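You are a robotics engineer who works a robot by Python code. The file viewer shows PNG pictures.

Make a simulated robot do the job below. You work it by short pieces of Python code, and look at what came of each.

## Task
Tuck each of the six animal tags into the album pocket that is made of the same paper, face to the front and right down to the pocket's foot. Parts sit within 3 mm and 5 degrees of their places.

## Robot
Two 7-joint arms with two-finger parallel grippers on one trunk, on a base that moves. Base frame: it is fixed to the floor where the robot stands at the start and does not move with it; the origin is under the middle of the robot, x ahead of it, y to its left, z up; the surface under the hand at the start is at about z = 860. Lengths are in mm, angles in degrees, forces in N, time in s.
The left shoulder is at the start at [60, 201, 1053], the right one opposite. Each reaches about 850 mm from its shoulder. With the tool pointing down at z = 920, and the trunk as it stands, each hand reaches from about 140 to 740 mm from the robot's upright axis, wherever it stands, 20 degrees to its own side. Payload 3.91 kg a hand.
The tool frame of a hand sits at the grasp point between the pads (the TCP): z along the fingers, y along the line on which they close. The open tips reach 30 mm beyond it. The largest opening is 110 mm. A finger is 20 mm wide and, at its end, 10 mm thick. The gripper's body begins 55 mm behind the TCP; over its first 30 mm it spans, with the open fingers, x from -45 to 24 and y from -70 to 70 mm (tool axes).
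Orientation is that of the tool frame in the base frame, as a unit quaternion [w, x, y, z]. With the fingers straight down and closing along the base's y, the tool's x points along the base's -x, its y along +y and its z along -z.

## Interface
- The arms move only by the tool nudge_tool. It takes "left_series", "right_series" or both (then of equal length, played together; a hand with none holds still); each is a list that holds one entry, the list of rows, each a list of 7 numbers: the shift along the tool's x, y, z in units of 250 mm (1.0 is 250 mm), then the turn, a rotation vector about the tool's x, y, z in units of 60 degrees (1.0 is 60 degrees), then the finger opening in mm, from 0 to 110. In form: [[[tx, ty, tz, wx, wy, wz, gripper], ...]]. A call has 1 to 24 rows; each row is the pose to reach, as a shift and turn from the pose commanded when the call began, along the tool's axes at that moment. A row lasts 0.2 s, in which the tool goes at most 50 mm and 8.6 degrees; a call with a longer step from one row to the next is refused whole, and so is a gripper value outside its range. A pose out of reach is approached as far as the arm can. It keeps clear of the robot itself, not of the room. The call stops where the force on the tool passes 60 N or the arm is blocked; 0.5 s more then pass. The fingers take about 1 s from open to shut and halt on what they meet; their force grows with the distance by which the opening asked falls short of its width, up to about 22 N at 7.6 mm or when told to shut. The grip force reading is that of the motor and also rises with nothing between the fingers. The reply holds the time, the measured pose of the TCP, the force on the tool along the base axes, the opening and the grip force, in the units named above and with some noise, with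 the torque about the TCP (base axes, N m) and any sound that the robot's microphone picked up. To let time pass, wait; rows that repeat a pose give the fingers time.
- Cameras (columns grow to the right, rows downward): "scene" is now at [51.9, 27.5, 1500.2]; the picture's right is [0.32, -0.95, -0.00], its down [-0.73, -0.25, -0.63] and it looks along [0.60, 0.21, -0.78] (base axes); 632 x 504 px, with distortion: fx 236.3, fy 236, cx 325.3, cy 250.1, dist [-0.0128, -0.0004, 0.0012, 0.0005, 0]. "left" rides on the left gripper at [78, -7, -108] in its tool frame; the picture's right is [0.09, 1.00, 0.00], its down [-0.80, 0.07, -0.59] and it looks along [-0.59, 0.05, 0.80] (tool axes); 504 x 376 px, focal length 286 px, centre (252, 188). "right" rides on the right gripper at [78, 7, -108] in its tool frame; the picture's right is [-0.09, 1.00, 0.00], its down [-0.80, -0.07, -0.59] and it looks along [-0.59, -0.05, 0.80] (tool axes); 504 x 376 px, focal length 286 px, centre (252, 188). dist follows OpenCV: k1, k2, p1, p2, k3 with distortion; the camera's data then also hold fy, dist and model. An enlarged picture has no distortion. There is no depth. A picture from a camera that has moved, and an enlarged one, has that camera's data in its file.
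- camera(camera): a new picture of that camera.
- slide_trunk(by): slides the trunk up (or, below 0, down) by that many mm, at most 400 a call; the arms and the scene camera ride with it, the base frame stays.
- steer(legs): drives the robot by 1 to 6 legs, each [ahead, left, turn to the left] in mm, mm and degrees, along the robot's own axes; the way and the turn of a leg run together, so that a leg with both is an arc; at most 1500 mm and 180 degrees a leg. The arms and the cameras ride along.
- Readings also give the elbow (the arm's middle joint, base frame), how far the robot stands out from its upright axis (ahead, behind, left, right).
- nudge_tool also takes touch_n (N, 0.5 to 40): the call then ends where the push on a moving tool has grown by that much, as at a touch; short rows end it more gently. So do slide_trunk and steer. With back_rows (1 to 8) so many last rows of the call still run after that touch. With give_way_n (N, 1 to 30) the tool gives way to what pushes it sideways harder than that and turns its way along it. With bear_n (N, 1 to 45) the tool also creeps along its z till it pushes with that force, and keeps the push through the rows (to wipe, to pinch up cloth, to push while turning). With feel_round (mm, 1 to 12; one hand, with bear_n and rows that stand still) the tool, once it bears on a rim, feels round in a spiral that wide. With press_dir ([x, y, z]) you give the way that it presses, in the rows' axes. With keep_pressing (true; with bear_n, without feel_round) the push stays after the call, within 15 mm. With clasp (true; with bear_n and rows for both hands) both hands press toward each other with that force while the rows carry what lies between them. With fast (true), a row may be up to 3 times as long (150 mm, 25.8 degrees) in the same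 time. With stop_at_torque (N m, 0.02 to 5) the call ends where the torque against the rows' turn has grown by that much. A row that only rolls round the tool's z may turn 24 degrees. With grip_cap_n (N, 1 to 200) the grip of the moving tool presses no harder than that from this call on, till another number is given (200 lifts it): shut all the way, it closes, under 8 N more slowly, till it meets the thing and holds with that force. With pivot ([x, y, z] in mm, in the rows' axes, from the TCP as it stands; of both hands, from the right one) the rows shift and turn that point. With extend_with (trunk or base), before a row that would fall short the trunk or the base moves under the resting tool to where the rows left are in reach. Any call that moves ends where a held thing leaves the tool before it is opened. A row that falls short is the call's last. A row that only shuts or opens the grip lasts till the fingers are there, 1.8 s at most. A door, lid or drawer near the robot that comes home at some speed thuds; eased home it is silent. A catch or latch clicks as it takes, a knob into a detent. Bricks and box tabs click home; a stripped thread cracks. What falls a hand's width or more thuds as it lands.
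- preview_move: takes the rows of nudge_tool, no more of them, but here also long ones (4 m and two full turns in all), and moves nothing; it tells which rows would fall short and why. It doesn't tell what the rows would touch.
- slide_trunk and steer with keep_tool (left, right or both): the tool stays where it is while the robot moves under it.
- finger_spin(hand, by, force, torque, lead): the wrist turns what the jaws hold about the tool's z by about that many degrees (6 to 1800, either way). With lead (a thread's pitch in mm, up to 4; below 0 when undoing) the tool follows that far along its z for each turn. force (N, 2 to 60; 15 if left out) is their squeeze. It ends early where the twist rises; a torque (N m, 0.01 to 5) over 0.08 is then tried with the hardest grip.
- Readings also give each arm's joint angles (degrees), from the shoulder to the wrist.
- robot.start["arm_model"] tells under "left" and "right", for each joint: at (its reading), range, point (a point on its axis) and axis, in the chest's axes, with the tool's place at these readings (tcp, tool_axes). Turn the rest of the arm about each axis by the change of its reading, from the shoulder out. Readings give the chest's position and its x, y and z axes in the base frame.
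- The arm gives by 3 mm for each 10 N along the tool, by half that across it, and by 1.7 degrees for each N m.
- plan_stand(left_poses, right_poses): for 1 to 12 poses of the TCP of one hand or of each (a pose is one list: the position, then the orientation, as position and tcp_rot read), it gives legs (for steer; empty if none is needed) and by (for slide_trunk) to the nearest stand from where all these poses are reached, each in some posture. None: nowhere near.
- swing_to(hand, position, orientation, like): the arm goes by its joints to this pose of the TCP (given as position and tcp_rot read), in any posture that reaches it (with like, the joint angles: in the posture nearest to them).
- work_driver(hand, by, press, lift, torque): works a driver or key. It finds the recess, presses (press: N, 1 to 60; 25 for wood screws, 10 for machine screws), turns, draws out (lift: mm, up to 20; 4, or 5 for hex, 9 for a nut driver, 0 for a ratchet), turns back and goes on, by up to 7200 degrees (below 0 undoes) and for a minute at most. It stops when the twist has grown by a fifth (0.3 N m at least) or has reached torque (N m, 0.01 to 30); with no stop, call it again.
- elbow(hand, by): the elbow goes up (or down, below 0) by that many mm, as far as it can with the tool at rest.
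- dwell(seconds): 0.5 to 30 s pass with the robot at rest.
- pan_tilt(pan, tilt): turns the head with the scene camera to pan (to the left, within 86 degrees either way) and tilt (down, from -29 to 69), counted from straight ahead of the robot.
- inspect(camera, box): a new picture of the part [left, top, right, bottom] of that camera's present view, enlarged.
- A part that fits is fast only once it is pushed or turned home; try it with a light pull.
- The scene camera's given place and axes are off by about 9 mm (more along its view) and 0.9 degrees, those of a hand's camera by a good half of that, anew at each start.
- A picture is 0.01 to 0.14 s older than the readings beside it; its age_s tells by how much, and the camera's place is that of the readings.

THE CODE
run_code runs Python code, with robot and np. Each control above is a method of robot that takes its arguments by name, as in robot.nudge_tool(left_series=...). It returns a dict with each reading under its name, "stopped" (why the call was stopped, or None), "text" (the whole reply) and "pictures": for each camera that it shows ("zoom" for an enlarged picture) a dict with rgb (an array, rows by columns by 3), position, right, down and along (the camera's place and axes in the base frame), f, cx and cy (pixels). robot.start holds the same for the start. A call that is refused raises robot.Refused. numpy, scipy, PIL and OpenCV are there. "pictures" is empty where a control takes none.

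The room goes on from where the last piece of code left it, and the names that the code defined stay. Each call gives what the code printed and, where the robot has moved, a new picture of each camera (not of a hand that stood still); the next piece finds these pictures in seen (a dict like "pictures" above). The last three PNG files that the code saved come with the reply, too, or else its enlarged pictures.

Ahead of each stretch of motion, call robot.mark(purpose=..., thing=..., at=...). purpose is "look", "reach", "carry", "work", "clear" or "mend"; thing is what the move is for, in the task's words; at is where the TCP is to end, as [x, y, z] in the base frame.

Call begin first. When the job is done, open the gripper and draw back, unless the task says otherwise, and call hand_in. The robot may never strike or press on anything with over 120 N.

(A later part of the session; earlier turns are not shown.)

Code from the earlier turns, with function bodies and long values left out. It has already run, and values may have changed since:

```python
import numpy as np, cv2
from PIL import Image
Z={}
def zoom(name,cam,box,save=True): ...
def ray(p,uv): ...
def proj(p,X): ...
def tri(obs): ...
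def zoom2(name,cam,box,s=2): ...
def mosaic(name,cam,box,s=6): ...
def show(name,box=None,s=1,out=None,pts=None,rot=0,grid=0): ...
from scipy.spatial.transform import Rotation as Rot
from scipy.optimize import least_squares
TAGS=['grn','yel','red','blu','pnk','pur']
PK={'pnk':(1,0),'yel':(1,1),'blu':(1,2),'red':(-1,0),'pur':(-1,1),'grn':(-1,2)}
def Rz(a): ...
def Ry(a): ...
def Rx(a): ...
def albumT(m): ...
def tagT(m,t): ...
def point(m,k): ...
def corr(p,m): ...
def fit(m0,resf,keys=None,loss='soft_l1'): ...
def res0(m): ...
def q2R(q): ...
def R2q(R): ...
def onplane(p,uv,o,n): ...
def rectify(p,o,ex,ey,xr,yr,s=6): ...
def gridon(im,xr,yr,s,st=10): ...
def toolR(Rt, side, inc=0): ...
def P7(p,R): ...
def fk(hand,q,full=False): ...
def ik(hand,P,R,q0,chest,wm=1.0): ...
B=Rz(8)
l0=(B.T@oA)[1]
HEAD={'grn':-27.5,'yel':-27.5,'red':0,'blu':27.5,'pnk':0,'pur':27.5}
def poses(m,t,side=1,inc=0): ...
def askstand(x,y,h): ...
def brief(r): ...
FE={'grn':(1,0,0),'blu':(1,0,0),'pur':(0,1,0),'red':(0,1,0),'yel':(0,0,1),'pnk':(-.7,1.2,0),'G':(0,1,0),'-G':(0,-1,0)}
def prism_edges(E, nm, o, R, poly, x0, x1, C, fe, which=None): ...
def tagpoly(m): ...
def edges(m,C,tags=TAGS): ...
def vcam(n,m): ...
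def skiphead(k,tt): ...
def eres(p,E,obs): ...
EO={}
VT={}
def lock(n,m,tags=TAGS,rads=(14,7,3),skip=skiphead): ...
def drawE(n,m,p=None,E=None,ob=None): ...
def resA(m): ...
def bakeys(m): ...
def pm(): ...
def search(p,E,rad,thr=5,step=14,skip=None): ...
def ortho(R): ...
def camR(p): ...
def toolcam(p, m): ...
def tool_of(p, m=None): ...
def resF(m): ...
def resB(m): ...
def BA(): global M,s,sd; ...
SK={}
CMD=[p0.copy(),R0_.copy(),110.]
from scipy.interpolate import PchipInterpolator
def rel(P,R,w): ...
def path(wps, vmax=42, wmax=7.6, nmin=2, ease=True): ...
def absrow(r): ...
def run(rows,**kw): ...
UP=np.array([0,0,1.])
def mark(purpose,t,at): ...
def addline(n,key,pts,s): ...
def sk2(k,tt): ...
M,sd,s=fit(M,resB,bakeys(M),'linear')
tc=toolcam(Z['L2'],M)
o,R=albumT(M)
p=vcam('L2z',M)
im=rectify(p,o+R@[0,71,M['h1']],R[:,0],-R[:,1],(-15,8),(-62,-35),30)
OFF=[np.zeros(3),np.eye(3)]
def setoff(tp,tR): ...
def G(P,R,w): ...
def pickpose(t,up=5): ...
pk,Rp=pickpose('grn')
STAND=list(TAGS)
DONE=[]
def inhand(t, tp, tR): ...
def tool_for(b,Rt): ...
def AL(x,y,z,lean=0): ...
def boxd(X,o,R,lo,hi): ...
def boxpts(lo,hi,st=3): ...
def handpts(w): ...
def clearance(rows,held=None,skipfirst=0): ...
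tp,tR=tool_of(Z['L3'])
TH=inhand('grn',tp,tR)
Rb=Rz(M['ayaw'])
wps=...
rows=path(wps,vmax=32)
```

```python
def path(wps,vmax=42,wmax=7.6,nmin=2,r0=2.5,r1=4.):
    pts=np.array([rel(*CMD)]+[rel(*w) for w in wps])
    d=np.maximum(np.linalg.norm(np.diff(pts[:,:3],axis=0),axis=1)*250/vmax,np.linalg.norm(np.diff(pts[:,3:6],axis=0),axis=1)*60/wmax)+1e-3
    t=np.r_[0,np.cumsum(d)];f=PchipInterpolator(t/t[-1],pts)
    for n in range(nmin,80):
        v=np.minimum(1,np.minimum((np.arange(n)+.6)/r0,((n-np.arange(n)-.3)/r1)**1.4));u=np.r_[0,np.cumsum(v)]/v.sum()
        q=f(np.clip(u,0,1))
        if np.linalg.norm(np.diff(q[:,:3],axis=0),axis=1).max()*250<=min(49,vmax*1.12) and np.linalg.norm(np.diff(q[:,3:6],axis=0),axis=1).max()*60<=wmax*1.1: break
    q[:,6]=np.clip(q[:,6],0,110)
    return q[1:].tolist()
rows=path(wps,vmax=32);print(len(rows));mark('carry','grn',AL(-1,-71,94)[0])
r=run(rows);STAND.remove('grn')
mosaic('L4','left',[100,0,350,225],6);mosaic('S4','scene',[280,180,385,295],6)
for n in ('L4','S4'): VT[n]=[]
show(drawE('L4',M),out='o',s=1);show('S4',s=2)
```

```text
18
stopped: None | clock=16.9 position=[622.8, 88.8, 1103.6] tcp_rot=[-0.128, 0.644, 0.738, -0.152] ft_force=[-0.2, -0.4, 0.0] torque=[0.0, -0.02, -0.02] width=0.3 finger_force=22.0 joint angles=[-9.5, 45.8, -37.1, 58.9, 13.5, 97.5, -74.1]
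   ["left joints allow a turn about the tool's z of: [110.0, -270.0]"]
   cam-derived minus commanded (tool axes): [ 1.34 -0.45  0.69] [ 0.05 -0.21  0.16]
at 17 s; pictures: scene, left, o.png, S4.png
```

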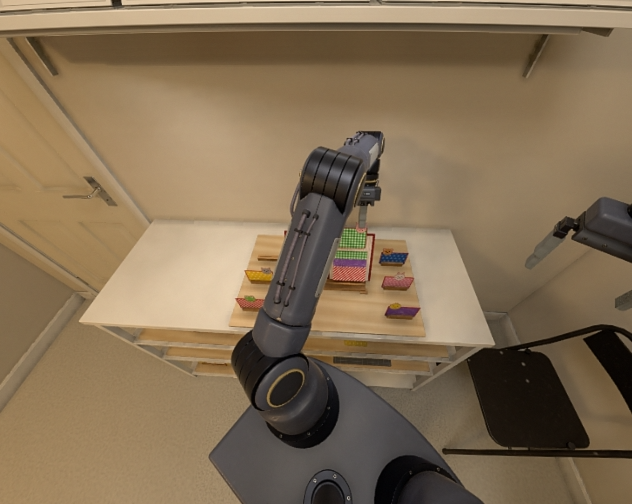

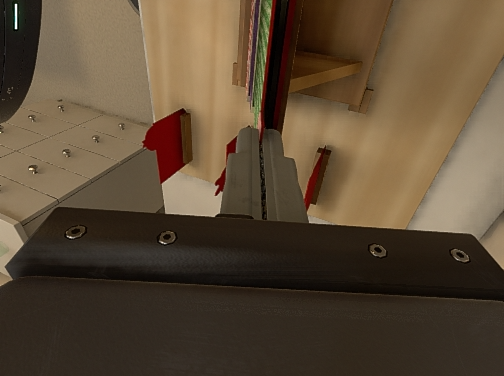

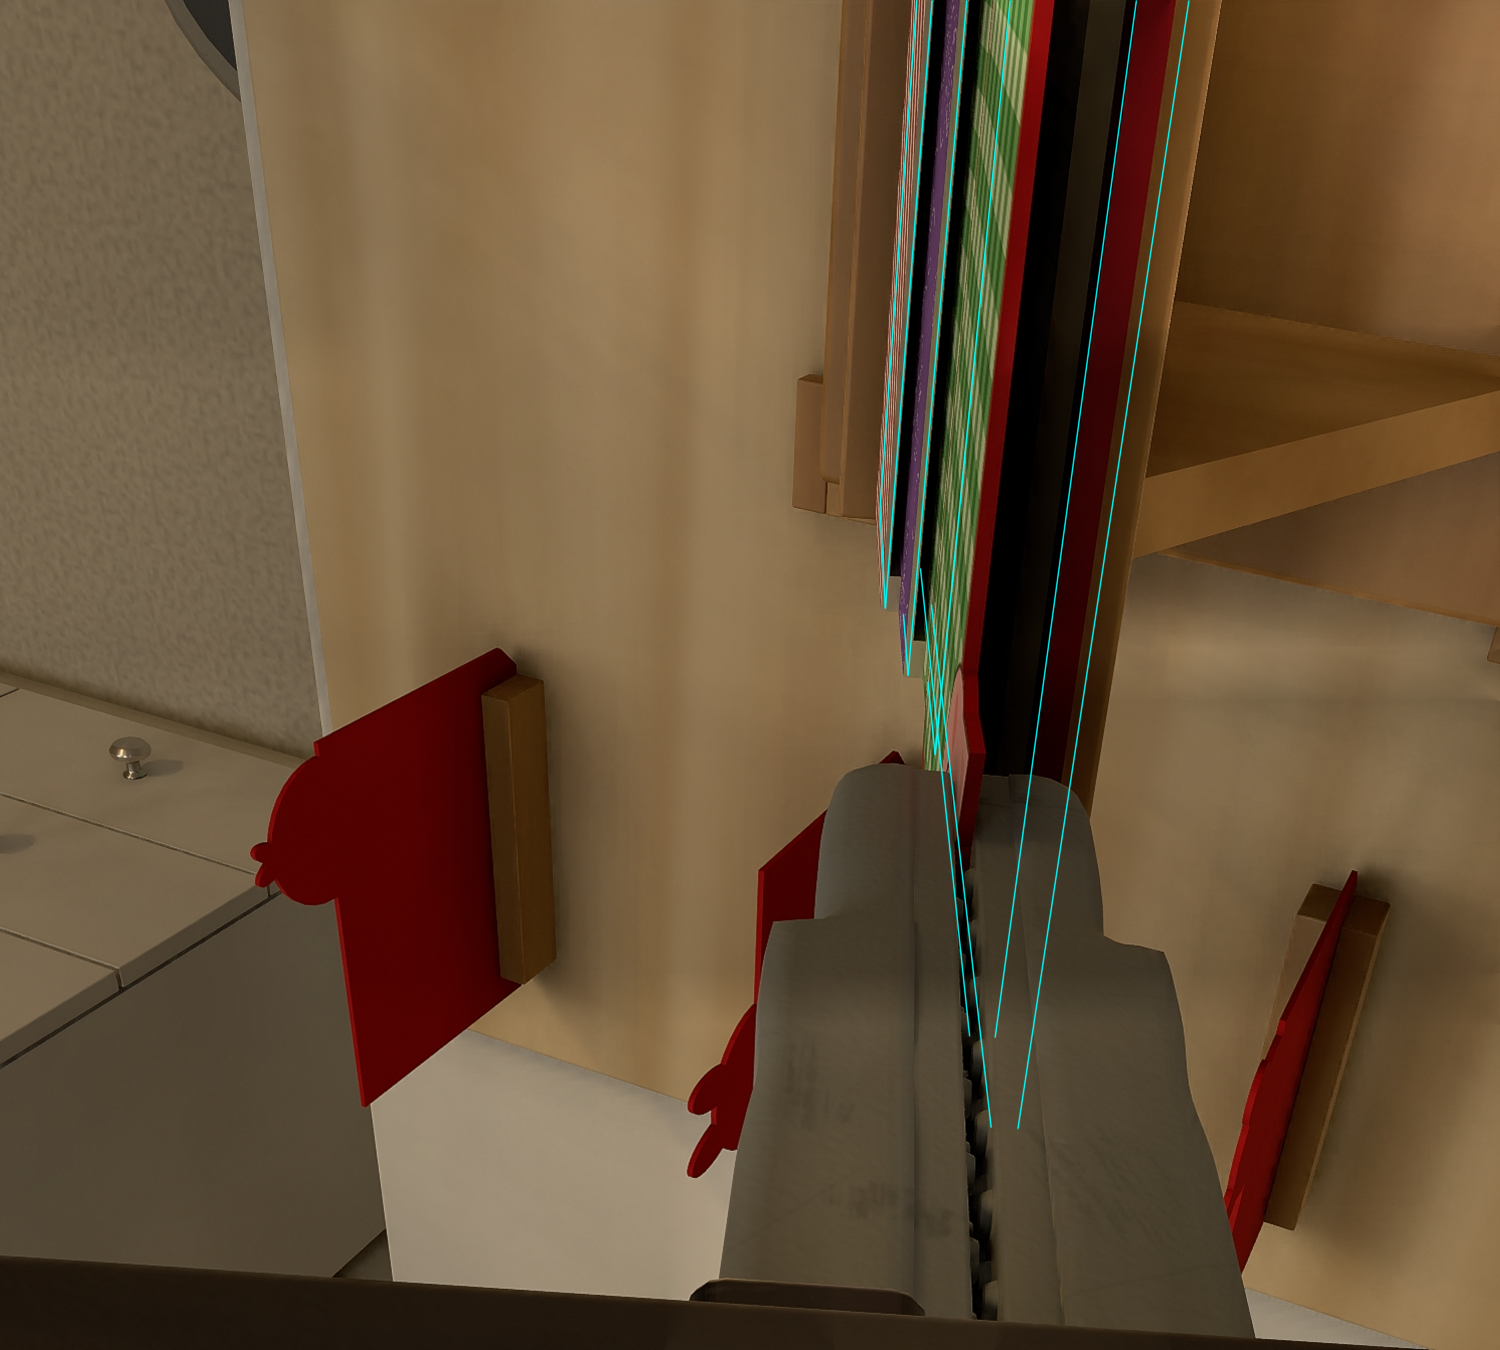

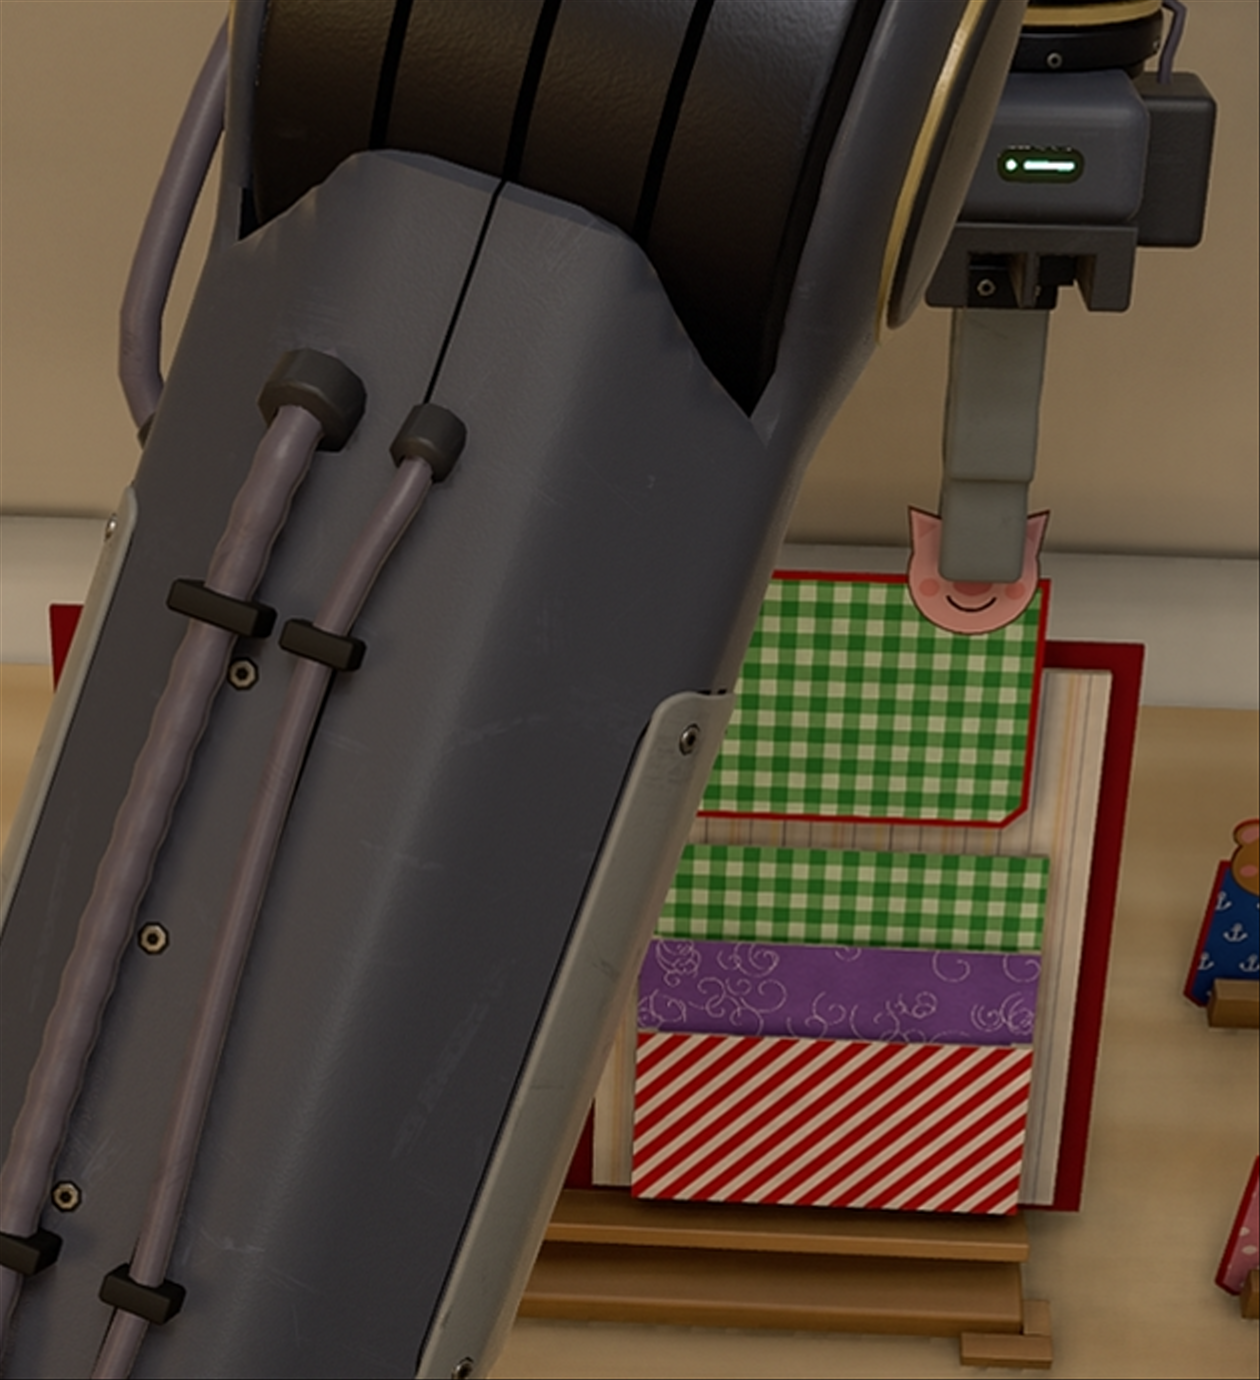

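```python
M['wall']=1.05;M['sw']=49.1
FE['R']=(1,0,0);FE['-R']=(-1,0,0);FE['red_in']=(-1,1.2,0)
_edges0=edges if '_edges0' not in globals() else _edges0
def edges(m,C,tags=TAGS):
    E=_edges0(m,C,tags);o,R=albumT(m);c=R.T@(C-o)
    if abs(c[0])<70 and c[2]>200:
        for t,(s_,i) in PK.items():
            x0=-(3-i)*m['lay']+m['wall'];x1=-(2-i)*m['lay'];z=m['h1']+i*m['pitch'];y0=s_*m['po']-m['sw'];y1=s_*m['po']+m['sw']
            E[('S'+t,0)]=(o+R@[x0,y1,z],o+R@[x0,y0,z],-R[:,0],'G')
            E[('S'+t,1)]=(o+R@[x0,y0,z],o+R@[x1,y0,z],-R[:,1],'G')
            E[('S'+t,3)]=(o+R@[x0,y1,z],o+R@[x1,y1,z],R[:,1],'G')
    return E
def tagedges(b,Rt,C,hand):
    E={};o=b+Rt@[-.6,0,72];poly=[(48,0),(-48,0),(-48,-66),(-42,-72),(42,-72),(48,-66)]
    if not hand: prism_edges(E,'T',o,Rt,poly,0,1.2,C,'red_in')
    else:
        E[('Tf',0)]=(o+Rt@[0,48,0],o+Rt@[0,-48,0],-Rt[:,0],'red_in');E[('Tb',0)]=(o+Rt@[1.2,48,0],o+Rt@[1.2,-48,0],Rt[:,0],'red_in')
        E[('Tl',3)]=(o+Rt@[0,42,-70],o+Rt@[0,-42,-70],-Rt[:,0],'-G')
    return E
def inalbum(b,Rt):
    o,R=albumT(M);return R.T@(b-o),np.degrees(Rot.from_matrix(R.T@Rt).as_rotvec())
def fit_tag(t,views,b,Rt,skip=None,rads=(7,4,2.5),sig=(1,2,2,1,1,1)):
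    x=np.zeros(6);cams={n:vcam(n,M) for n in views}
    pose=lambda x:(b+Rt@x[:3],Rt@Rot.from_rotvec(np.radians(x[3:])).as_matrix())
    for rad in rads:
        obs={n:search(p,tagedges(*pose(x),p['position'],p['cam']=='left'),rad,step=8,skip=lambda k,tt:(k[1]==0 and abs(48-96*tt-HEAD[t])<21) or (skip is not None and skip(n,k,tt))) for n,p in cams.items()}
        f=lambda x:np.concatenate([eres(p,tagedges(*pose(x),p['position'],p['cam']=='left'),obs[n]) for n,p in cams.items()]+[x/np.array(sig)])
        s=least_squares(f,x,loss='cauchy');x=s.x
    for n,p in cams.items():
        E=tagedges(*pose(x),p['position'],p['cam']=='left');print(' ',n,{k:(len(u),round(float(np.median(eres(p,E,{k:u}))),1)) for k,u in obs[n].items()})
    print(' delta',x,'tag in album',*inalbum(*pose(x)));return pose(x),obs
def sk4(k,tt):
    if k[0]=='pur': return skiphead(k,tt) or k[1] not in(0,1,5) or (k[1]==1 and tt>.7)
    return not(k in[('Sred',0),('Sred',1),('Spur',0),('Spur',1),('Ppur',0)] or (k==('cov',0) and tt<.75))
SK['L4']=sk4;lock('L4',M,['pur'],(6,3),sk4)
def skS4(k,tt): return not((k[0] in('Pred','Ppur','Pgrn') and k[1]!=3 and not(k[1]==0 and tt<.15)) or k in[('cov',1),('pgR',1)])
SK['S4']=skS4;lock('S4',M,[],(6,3),skS4)
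BA();pm()
tp,tR=tool_of(vcam('L4',M),M);b,Rt=tp+tR@TH[0],tR@TH[1];print('predicted',*inalbum(b,Rt))
(b2,Rt2),obs=fit_tag('grn',['L4','S4'],b,Rt,lambda n,k,tt:n=='S4' and (k[1]>3 or (k[1]==0 and tt<.25)))
print('in hand',tR.T@(b2-tp),np.degrees(Rot.from_matrix(TH[1].T@tR.T@Rt2).as_rotvec()))
p=vcam('L4',M);show(drawE('L4',M,E=tagedges(b2,Rt2,p['position'],True),ob={**obs['L4'],**EO['L4']}),[850,400,1100,800],s=3,out='o')
p=vcam('S4',M);show(drawE('S4',M,E=tagedges(b2,Rt2,p['position'],False)),[320,240,590,500],s=3,out='o2')
```

```text
L4 123 med 0.14 [ 1.24 -0.06 -0.75  0.01 -0.09 -0.03]
S4 86 med 0.13 [ 0.02 -0.86 -0.76 -0.07 -0.01 -0.02]
ax=523.42±0.51, ay=176.02±0.44, az=897.97±0.97, ayaw=7.89±0.09, tilt=24.98±0.09, pw=54.97±0.09, po=70.95±0.11, h1=53.08±0.13, pitch=28.03±0.06, lay=2.96±0.04, W=95.81±0.18, H=71.85±0.41, tz=939.41±0.93, cw=145.86±0.23, cd=3.04±0.13, cH=169.06±0.30, pgo=137.52±0.21, pgi=4.45±0.04, pgH=162.24±0.28, grnx=582.22±0.64, grny=421.30±0.65, grnyaw=7.95±0.23, grnlean=-0.84±0.49, yelx=479.57±0.61, yely=407.07±0.58, yelyaw=7.98±0.15, yellean=0.02±0.19, redx=375.51±0.60, redy=392.50±0.59, redyaw=7.92±0.12, redlean=-0.07±0.18, blux=647.97±0.70, bluy=-43.79±0.64, bluyaw=7.84±0.18, blulean=0.07±0.25, pnkx=544.22±0.63, pnky=-58.18±0.58, pnkyaw=7.87±0.12, pnklean=0.15±0.18, purx=438.86±0.61, pury=-72.80±0.58, puryaw=7.87±0.11, purlean=-1.08±0.14, S0=-1.85±1.14, S1=-1.87±1.37, S2=-8.11±1.11, S3=-0.26±0.10, S4=-0.21±0.09, S5=0.23±0.09, L0=-3.01±0.25, L1=4.87±0.46, L2=2.01±0.59, L3=0.18±0.08, L4=-0.15±0.08, L5=0.01±0.07, R0=2.06±0.92, R1=-3.12±0.98, R2=-0.69±0.93, R3=0.01±0.09, R4=0.06±0.10, R5=0.15±0.09, th=1.18±0.14, ct=3.11±0.15, fw=9.70±0.13, fz=29.88±0.65, sw=49.18±0.34
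S0 [-0.03 -0.05 -0.05  0.   -0.01  0.01]
L0 [-0.69 -0.3  -0.36  0.03 -0.01 -0.04]
R0 [-0.1   0.03  0.01  0.04  0.02  0.  ]
S1 [ 0.01  0.04 -0.01 -0.    0.    0.  ]
L1 [ 0.41 -0.42  0.1   0.01  0.06  0.01]
R1 [ 0.19 -0.15 -0.03 -0.04 -0.01  0.  ]
L2 [ 0.01  0.24  0.16 -0.01 -0.01  0.01]
L4 [ 0.44  0.01 -0.46  0.01 -0.03  0.01]
S4 [ 0.   -0.   -0.02 -0.    0.   -0.  ]
predicted [ -4.22 -69.58 117.43] [-0.2  -1.93 -0.17]
  L4 {('Tf', 0): (14, 0.2), ('Tb', 0): (5, -2.3), ('Tl', 3): (26, 0.1)}
  S4 {('T', 0): (7, 0.7), ('T', 1): (14, 0.0), ('T', 2): (1, 0.2), ('T', 3): (19, 0.2)}
 delta [-0.84 -0.7   1.43  0.04  0.6   0.12] tag in album [ -5.1  -70.27 118.83] [-0.16 -1.33 -0.05]
in hand [ 28.73  -0.84 105.34] [0.04 0.6  0.12]
at 17 s; pictures: o.png, o2.png
```

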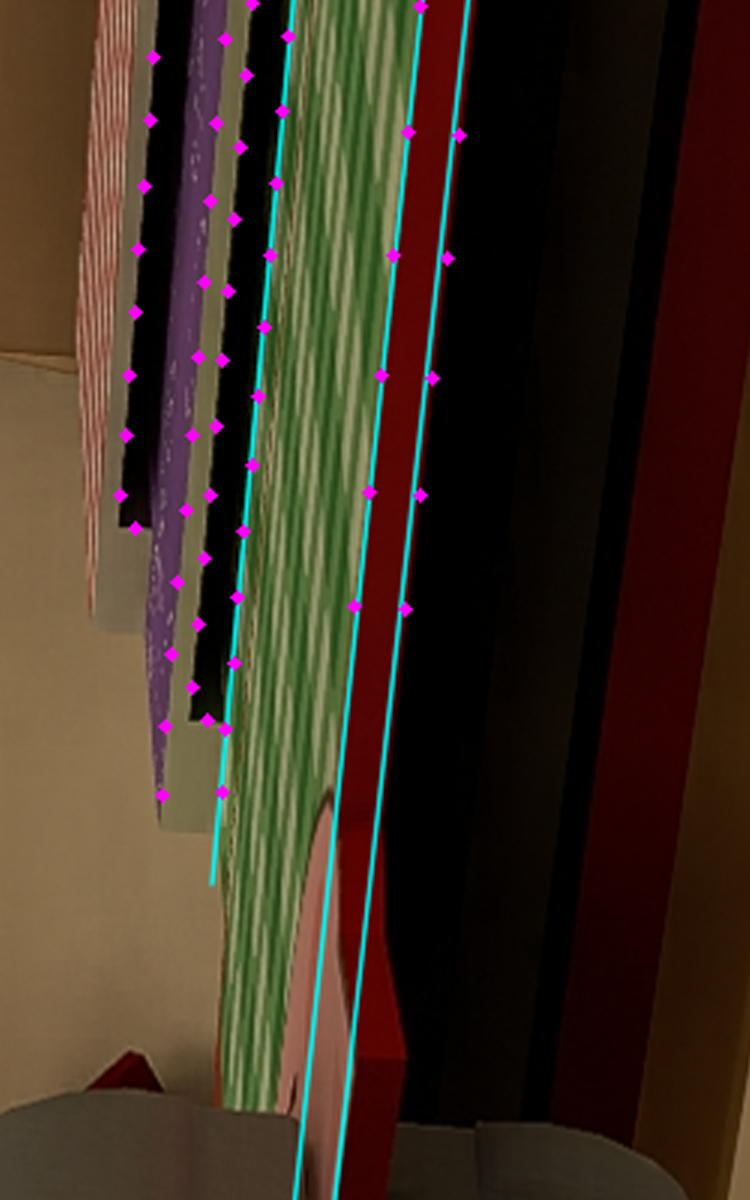

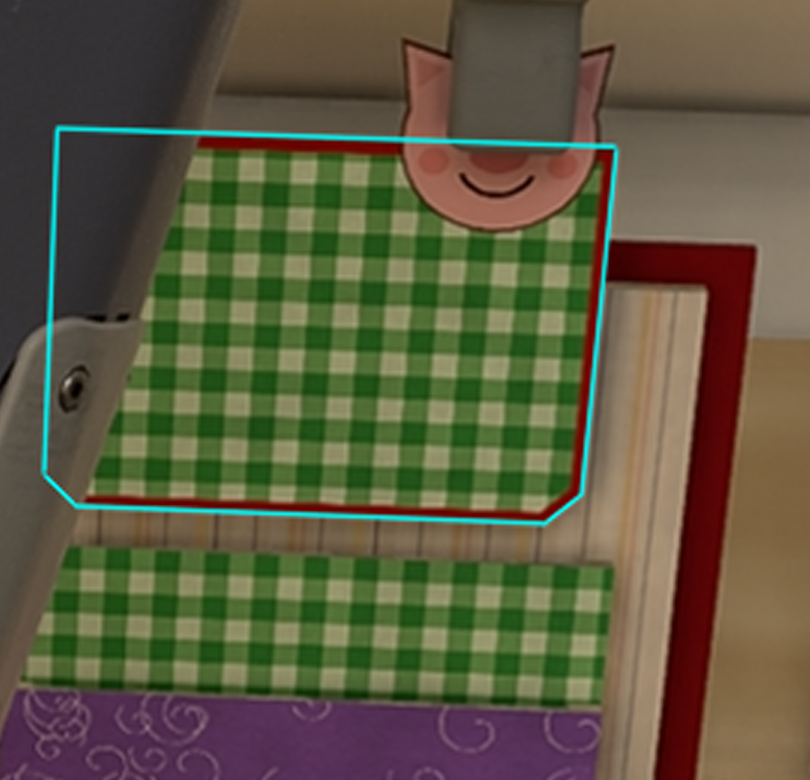

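```python
TH=(tR.T@(b2-tp),tR.T@Rt2);setoff(tp,tR)
rows=path([G(*AL(-1.6,-70.95,115.5,1.3),0),G(*AL(-.45,-70.95,112,1.3),0)],vmax=3,r0=1.5,r1=2);print(len(rows))
r=run(rows+[rows[-1]]*2,touch_n=4)
def measure(t,i,sceneskip=None,lockskip=None,tags=('pur',),sbox=[325,200,385,290]):
    global tp,tR,b2,Rt2,obs
    nL,nS='L%d'%i,'S%d'%i
    mosaic(nL,'left',[100,0,350,225],6);lock(nL,M,list(tags),(6,3),lockskip or sk4);views=[nL]
    if sceneskip:
        mosaic(nS,'scene',[280,200,385,284],6);lock(nS,M,[],(4,3),sceneskip[0]);views.append(nS)
    tp,tR=tool_of(vcam(nL,M),M);b,Rt=tp+tR@TH[0],tR@TH[1];print('predicted',*inalbum(b,Rt))
    (b2,Rt2),obs=fit_tag(t,views,b,Rt,lambda n,k,tt:n==nS and sceneskip[1](k,tt),rads=(5,3))
    p=vcam(nL,M);show(drawE(nL,M,E=tagedges(b2,Rt2,p['position'],True),ob={**obs[nL],**EO[nL]}),[700,0,1300,900],s=1.2,out='o')
    if sceneskip: p=vcam(nS,M);show(drawE(nS,M,E=tagedges(b2,Rt2,p['position'],False),ob=EO[nS]),s=1.8,out='o2')
    for n in views:
        Z[n+'c']=vcam(n,M);EO.pop(n)
        for j in range(6): M.pop(n+'_'+str(j))
skT=lambda k,tt:k[1]>3 or (k[1]==0 and tt<.25)
measure('grn',5,(skS4,skT))
```

```text
5
stopped: None | clock=18.5 position=[624.8, 87.7, 1096.8] tcp_rot=[-0.134, 0.643, 0.739, -0.151] ft_force=[-1.4, 0.9, -0.2] torque=[0.02, 0.13, -0.04] width=0.3 finger_force=21.7 joint angles=[-9.0, 47.0, -36.9, 58.4, 13.5, 97.3, -73.9]
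   ['left_mean force: [-0.76, 0.58, 0.49]', 'right_mean force: [0.12, 0.28, 0.11]', "left joints allow a turn about the tool's z of: [110.0, -270.0]"]
   cam-derived minus commanded (tool axes): [ 1.27 -0.99 -0.61] [0.36 0.19 0.08]
L5 118 med 0.09 [ 0.67  0.06  0.18 -0.03  0.09  0.01]
S5 89 med 0.12 [ 0.   -0.62 -0.3  -0.06 -0.01 -0.03]
predicted [ -0.95 -70.82 113.05] [ 0.36 -1.09  0.17]
  L5 {('Tf', 0): (14, 0.1), ('Tb', 0): (5, -3.0), ('Tl', 3): (23, -0.0)}
  S5 {('T', 0): (7, 0.1), ('T', 1): (14, 0.0), ('T', 2): (1, 0.1), ('T', 3): (18, 0.0)}
 delta [ 0.38 -0.19 -0.38 -0.07 -0.37 -0.15] tag in album [ -0.56 -71.01 112.67] [ 0.29 -1.46  0.01]
at 19 s; pictures: scene, left, o.png, o2.png
```

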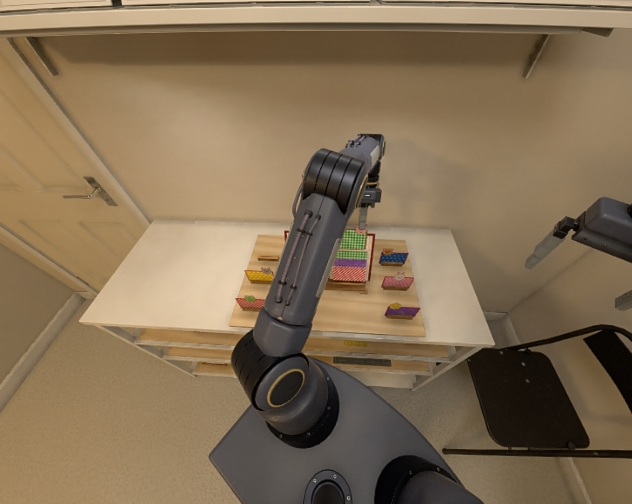

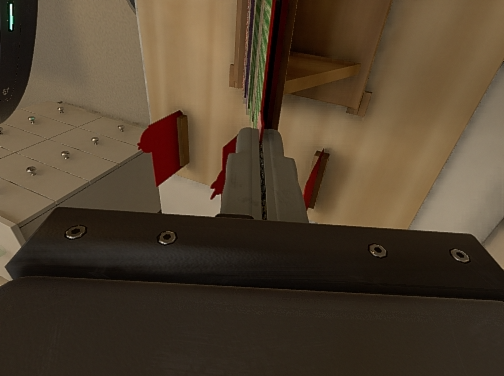

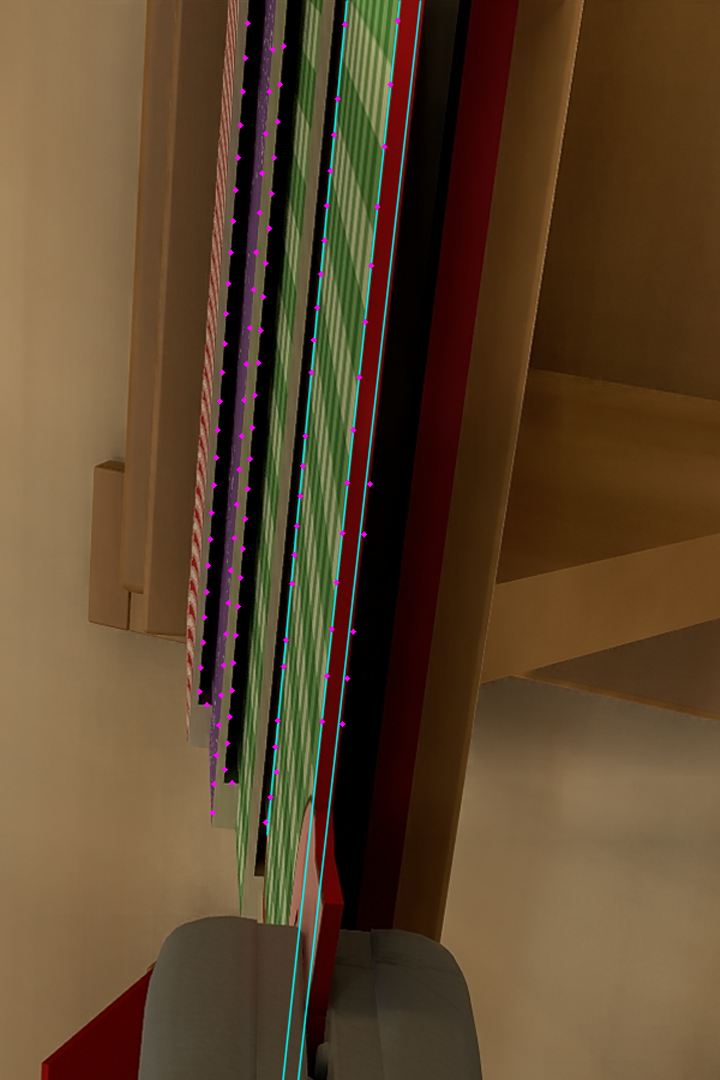

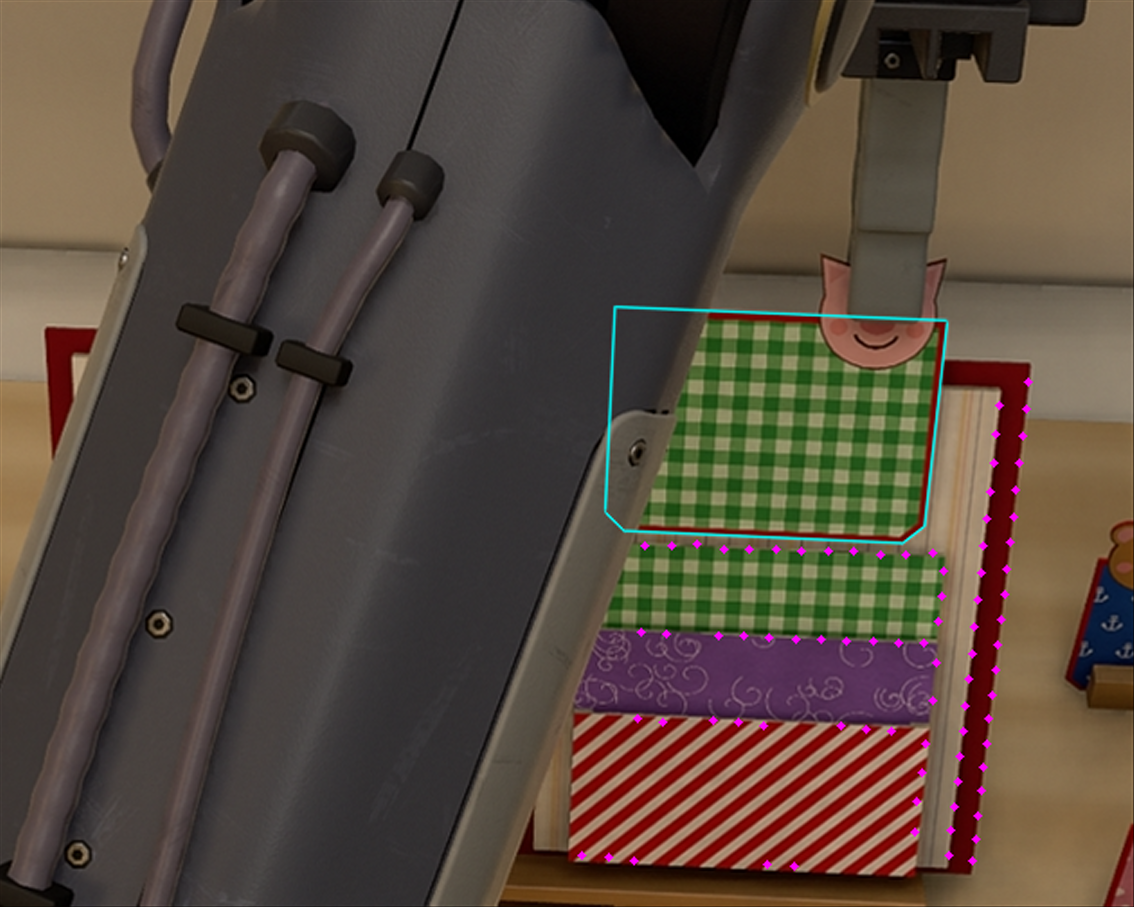

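```python
def shift(d,w=None,dR=None): 
    Ra=albumT(M)[1];return (CMD[0]+Ra@np.array(d,float),CMD[1],CMD[2] if w is None else w)
def Fa(r):
    Ra=albumT(M)[1];print('   F album',Ra.T@np.array(r.get('left_mean force',r['left_ft_force'])),'T',Ra.T@np.array(r['left_torque']))
g=shift([0,0,-15.5]);mark('carry','grn',g[0])
rows=path([g],vmax=2,r0=1,r1=2);print(len(rows))
r=run(rows+[rows[-1]]*2,touch_n=3.5);Fa(r)
measure('grn',6,(skS4,lambda k,tt:k[1]>1 or (k[1]==0 and tt<.25) or (k[1]==1 and tt>.85)))
```

```text
9
stopped: None | clock=20.9 position=[618.3, 87.6, 1082.3] tcp_rot=[-0.134, 0.643, 0.739, -0.151] ft_force=[-0.7, -0.7, 0.0] torque=[0.02, 0.09, -0.02] width=0.3 finger_force=21.9 joint angles=[-10.2, 47.1, -38.4, 61.9, 14.4, 94.4, -74.8]
   ['left_mean force: [-0.69, 0.05, 0.07]', 'right_mean force: [0.19, 0.23, -0.05]', "left joints allow a turn about the tool's z of: [110.0, -270.0]"]
   cam-derived minus commanded (tool axes): [ 0.58 -0.9  -0.01] [0.3  0.17 0.03]
   F album [-0.64  0.14 -0.22] T [ 0.04  0.09 -0.  ]
L6 122 med 0.09 [ 0.85 -0.95 -0.71 -0.02  0.01  0.01]
S6 87 med 0.13 [ 0.01 -0.73 -0.61 -0.07 -0.01 -0.03]
predicted [ -0.96 -70.17  97.05] [ 0.35 -1.09  0.16]
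  L6 {('Tf', 0): (14, 0.2), ('Tb', 0): (6, -2.9)}
  S6 {('T', 0): (5, 0.0), ('T', 1): (12, 0.0)}
 delta [-0.01 -0.12 -0.25  0.   -0.05 -0.1 ] tag in album [ -0.97 -70.29  96.8 ] [ 0.35 -1.13  0.06]
at 21 s; pictures: scene, left, o.png, o2.png
```

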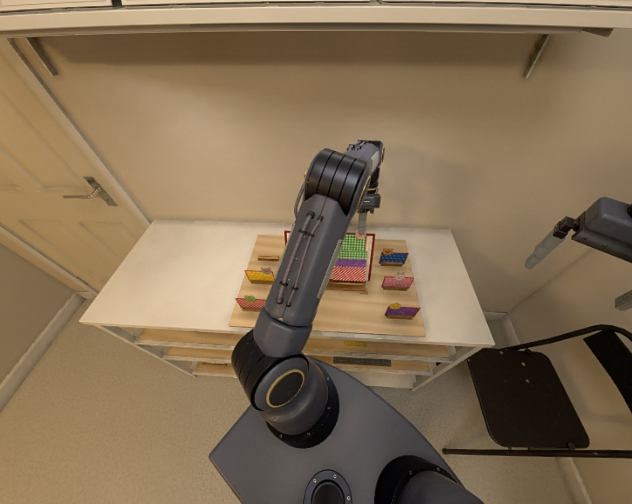

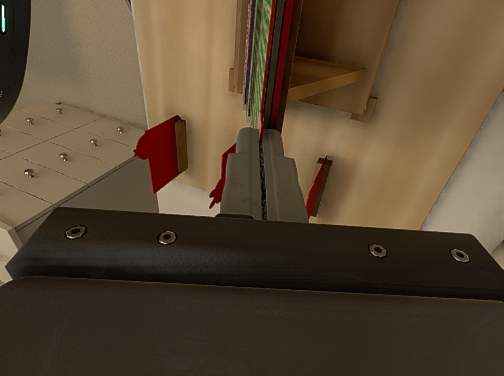

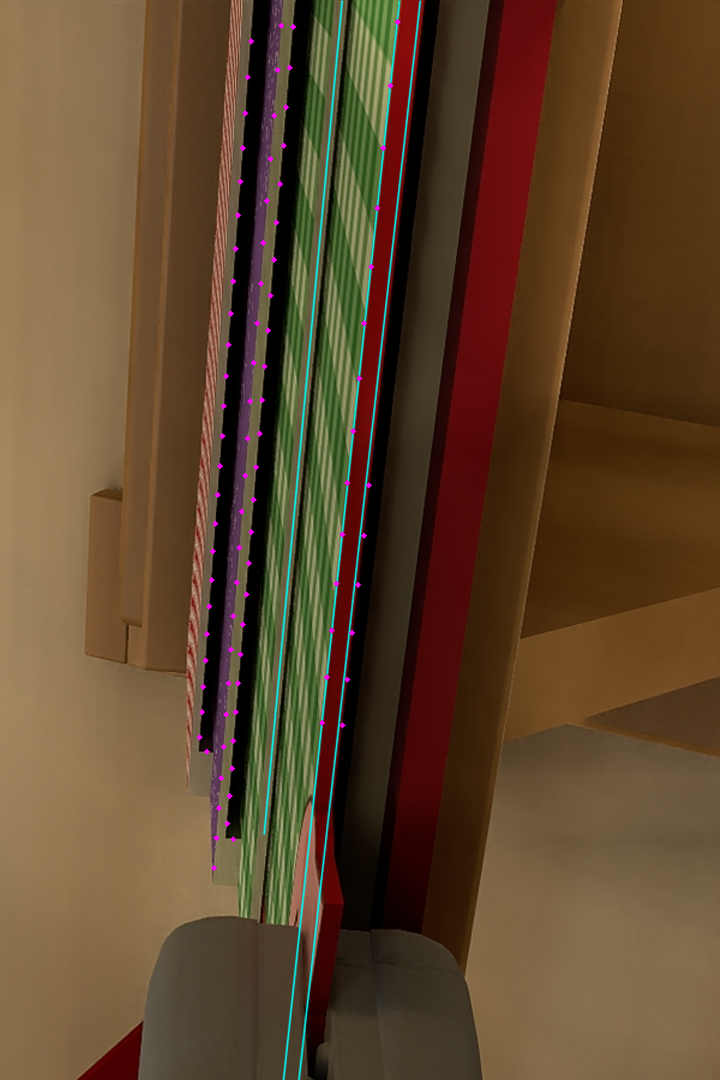

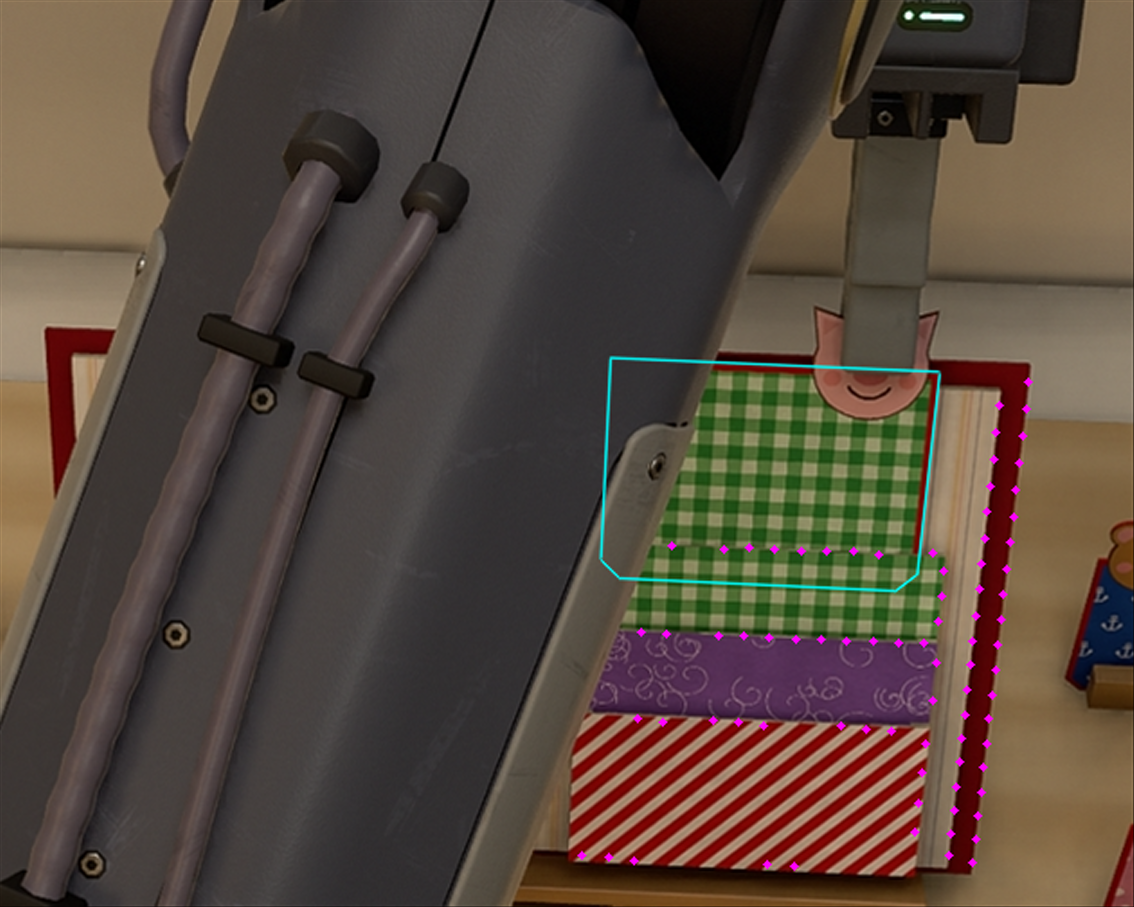

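```python
mark('clear','grn',CMD[0])
r=run([[0,0,0,0,0,0,12.]]);Fa(r)
def albumview(n,s=5,x=-3):
    mosaic(n,'scene',[280,205,385,289],6)
    for j in range(6): M[n+'_'+str(j)]=M['S4_'+str(j)]
    p=vcam(n,M)
    for j in range(6): M.pop(n+'_'+str(j))
    o,R=albumT(M);im=rectify(p,o+R@[x,0,0],-R[:,1],-R[:,2],(-155,155),(-200,15),s)
    Image.fromarray(gridon(im,(-155,155),(-200,15),s)).save('alb.png')
albumview('S7',4,-1.2)
```

```text
stopped: None | clock=21.7 position=[618.4, 87.2, 1082.6] tcp_rot=[-0.132, 0.643, 0.74, -0.149] ft_force=[0.4, -0.5, 0.9] torque=[-0.01, 0.01, -0.01] width=11.9 finger_force=0.1 joint angles=[-10.5, 46.9, -38.5, 62.2, 14.2, 93.9, -74.7]
   ['left_mean force: [-0.41, 0.09, -0.05]', 'right_mean force: [0.05, -0.11, -0.11]', "left joints allow a turn about the tool's z of: [110.0, -270.0]"]
   cam-derived minus commanded (tool axes): [ 0.15 -0.88 -0.76] [-0.17  0.17  0.  ]
   F album [-0.34  0.15 -0.21] T [-0.    0.01 -0.01]
at 22 s; pictures: scene, left, alb.png
```

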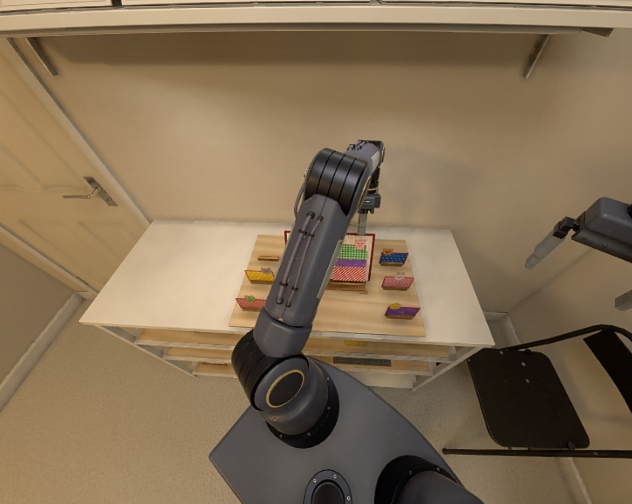

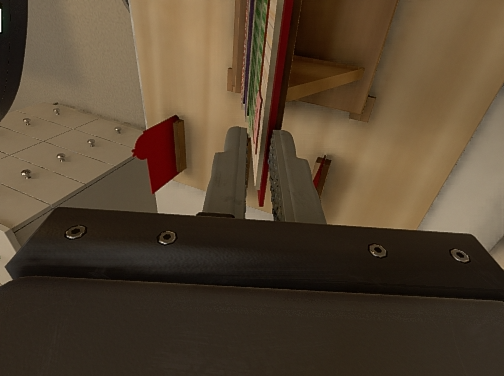

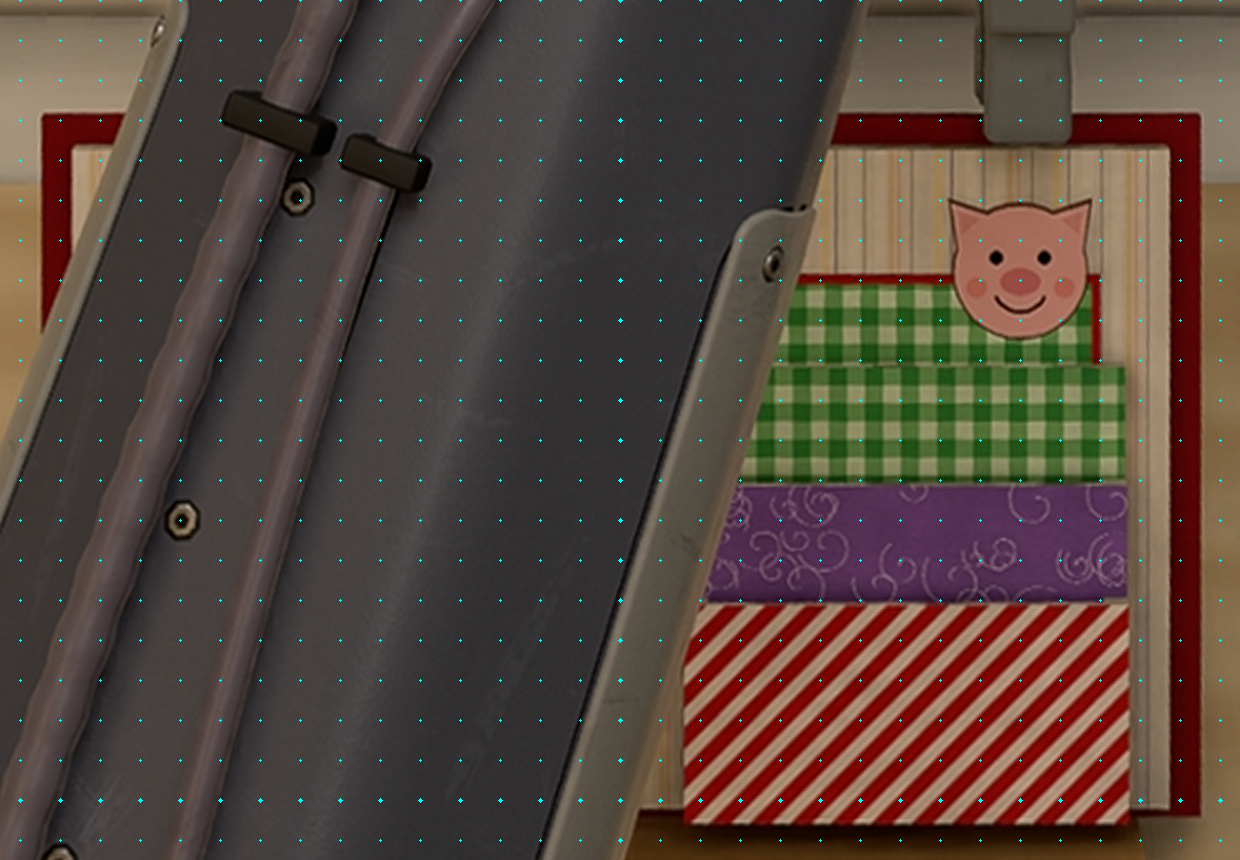

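```python
DONE.append('grn')
OFF[:]=[-B@[-.4,.8,.6],np.eye(3)]
pk,Rp=pickpose('blu',6)
wps=[shift([0,-4,14],14),G(pk+UP*118+B[:,1]*25,Rb@Ry(12)@Rb.T@Rp,20),G(pk+UP*55,Rp,22),G(pk,Rp,16)]
rows=path(wps,vmax=28);print(len(rows));clearance(rows);print(robot.preview_move(left_series=[rows])['text'])
```

```text
12
[ 628. -104. 1089.] 13 hand (5.6, 'cover') tag 
[ 631. -111. 1095.] 15 hand (12.8, 'cover') tag 
[ 633. -136. 1095.] 17 hand (17.4, 'cover') tag 
[ 634. -166. 1094.] 19 hand (18.0, 'cover') tag 
[ 637. -187. 1092.] 20 hand (22.2, 'cover') tag 
[ 638. -200. 1076.] 21 hand (34.2, 'cover') tag 
[ 637. -209. 1047.] 22 hand (44.2, 'cover') tag 
[ 637. -210. 1021.] 22 hand (25.6, 'bluh') tag 
[ 637. -210.  999.] 20 hand (9.1, 'bluh') tag 
[ 637. -210.  985.] 18 hand (7.9, 'bluh') tag 
[ 637. -210.  977.] 16 hand (7.3, 'bluh') tag 
[ 637. -210.  975.] 16 hand (7.1, 'bluh') tag 
every row is in reach
at 22 s; pictures: scene
```

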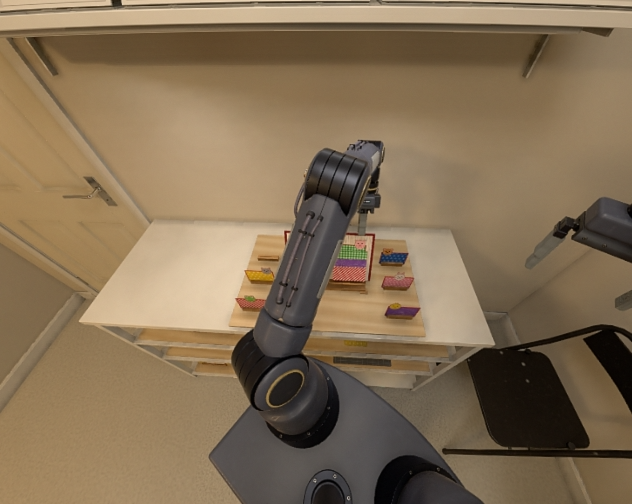

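```python
p=corr(dict(robot.start['pictures']['scene'],cam='scene'),M);pts=[]
tpa,tRa=tool_of(Z['L0'])
c=np.array([[x,y,z] for x in(48,105) for y in(-34,20) for z in(-150,-93)])
show(p['rgb'],[260,110,400,230],s=7,out='o',pts=proj(p,c@tRa.T+tpa))
o,Ra=albumT(M);print(boxd(handpts(16)@Rp.T+pk,o,Ra,[3,-146,-8],[6.5,146,169.3]).min())
q=vcam('S0',M)
for uv in [(483,12),(518,57),(612,65),(630,50)]:
    print([tRa.T@(onplane(q,uv,tpa+tRa@[0,0,z],tRa[:,2])-tpa) for z in(-100,-93,-85)])
```

```text
10.333217175161593
[array([  64.85,   18.35, -100.  ]), array([ 54.64,  23.56, -93.  ]), array([ 42.96,  29.52, -85.  ])]
[array([  77.66,    5.1 , -100.  ]), array([ 67.99,   9.75, -93.  ]), array([ 56.93,  15.07, -85.  ])]
[array([  74.25,  -13.89, -100.  ]), array([ 64.43, -10.05, -93.  ]), array([ 53.21,  -5.65, -85.  ])]
[array([  68.16,  -15.55, -100.  ]), array([ 58.08, -11.77, -93.  ]), array([ 46.56,  -7.46, -85.  ])]
at 22 s; pictures: o.png
```

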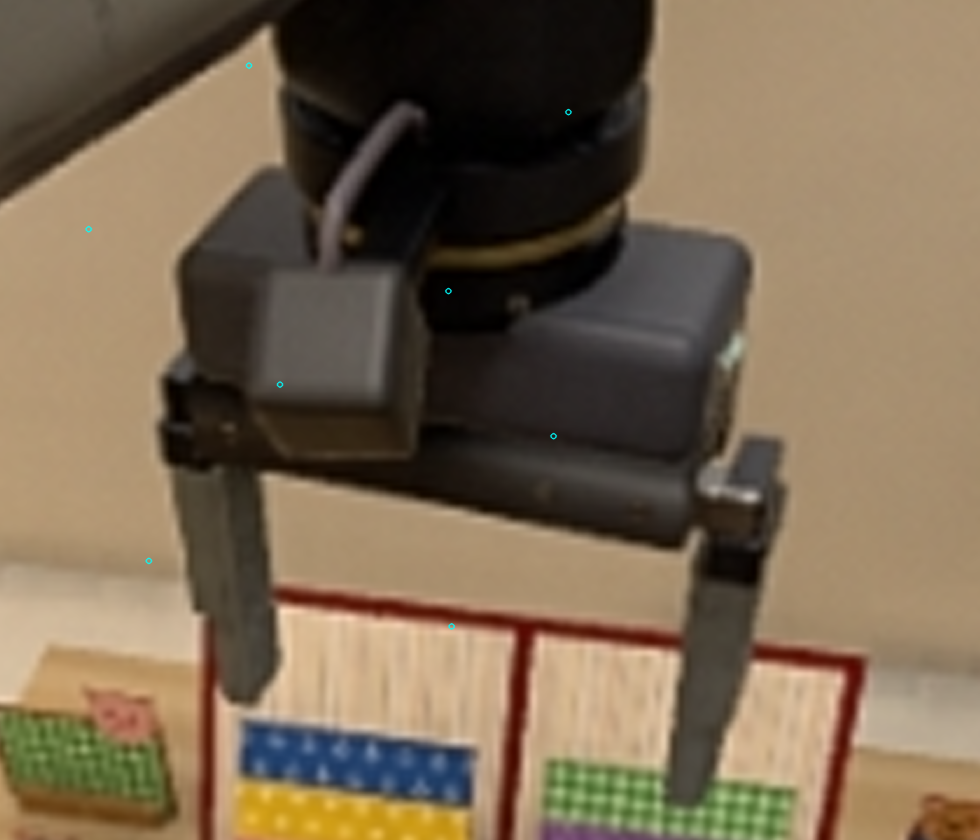

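```python
mark('reach','blu',pk)
r=run(rows)
mosaic('L8','left',[0,0,400,225],4);VT['L8']=list(STAND)
tp,tR=tool_of(Z['L8']);print('grip point in tool',tR.T@(pk-tp),np.degrees(Rot.from_matrix(tR.T@Rp).as_rotvec()))
show(drawE('L8',M),s=.9,out='o')
```

```text
stopped: None | clock=24.4 position=[645.1, -17.6, 975.0] tcp_rot=[0.001, 0.657, 0.754, 0.002] ft_force=[0.3, 0.7, -0.3] torque=[-0.03, -0.01, 0.02] width=16.1 finger_force=0.0 joint angles=[-21.5, 57.4, -38.7, 70.7, 13.6, 58.4, -64.1]
   ["left joints allow a turn about the tool's z of: [140.0, -260.0]"]
   cam-derived minus commanded (tool axes): [ 0.82 -0.21 -1.6 ] [-0.18  0.08  0.07]
grip point in tool [-0.03 -0.19  1.  ] [ 0.18 -0.08 -0.07]
at 24 s; pictures: scene, left, o.png
```

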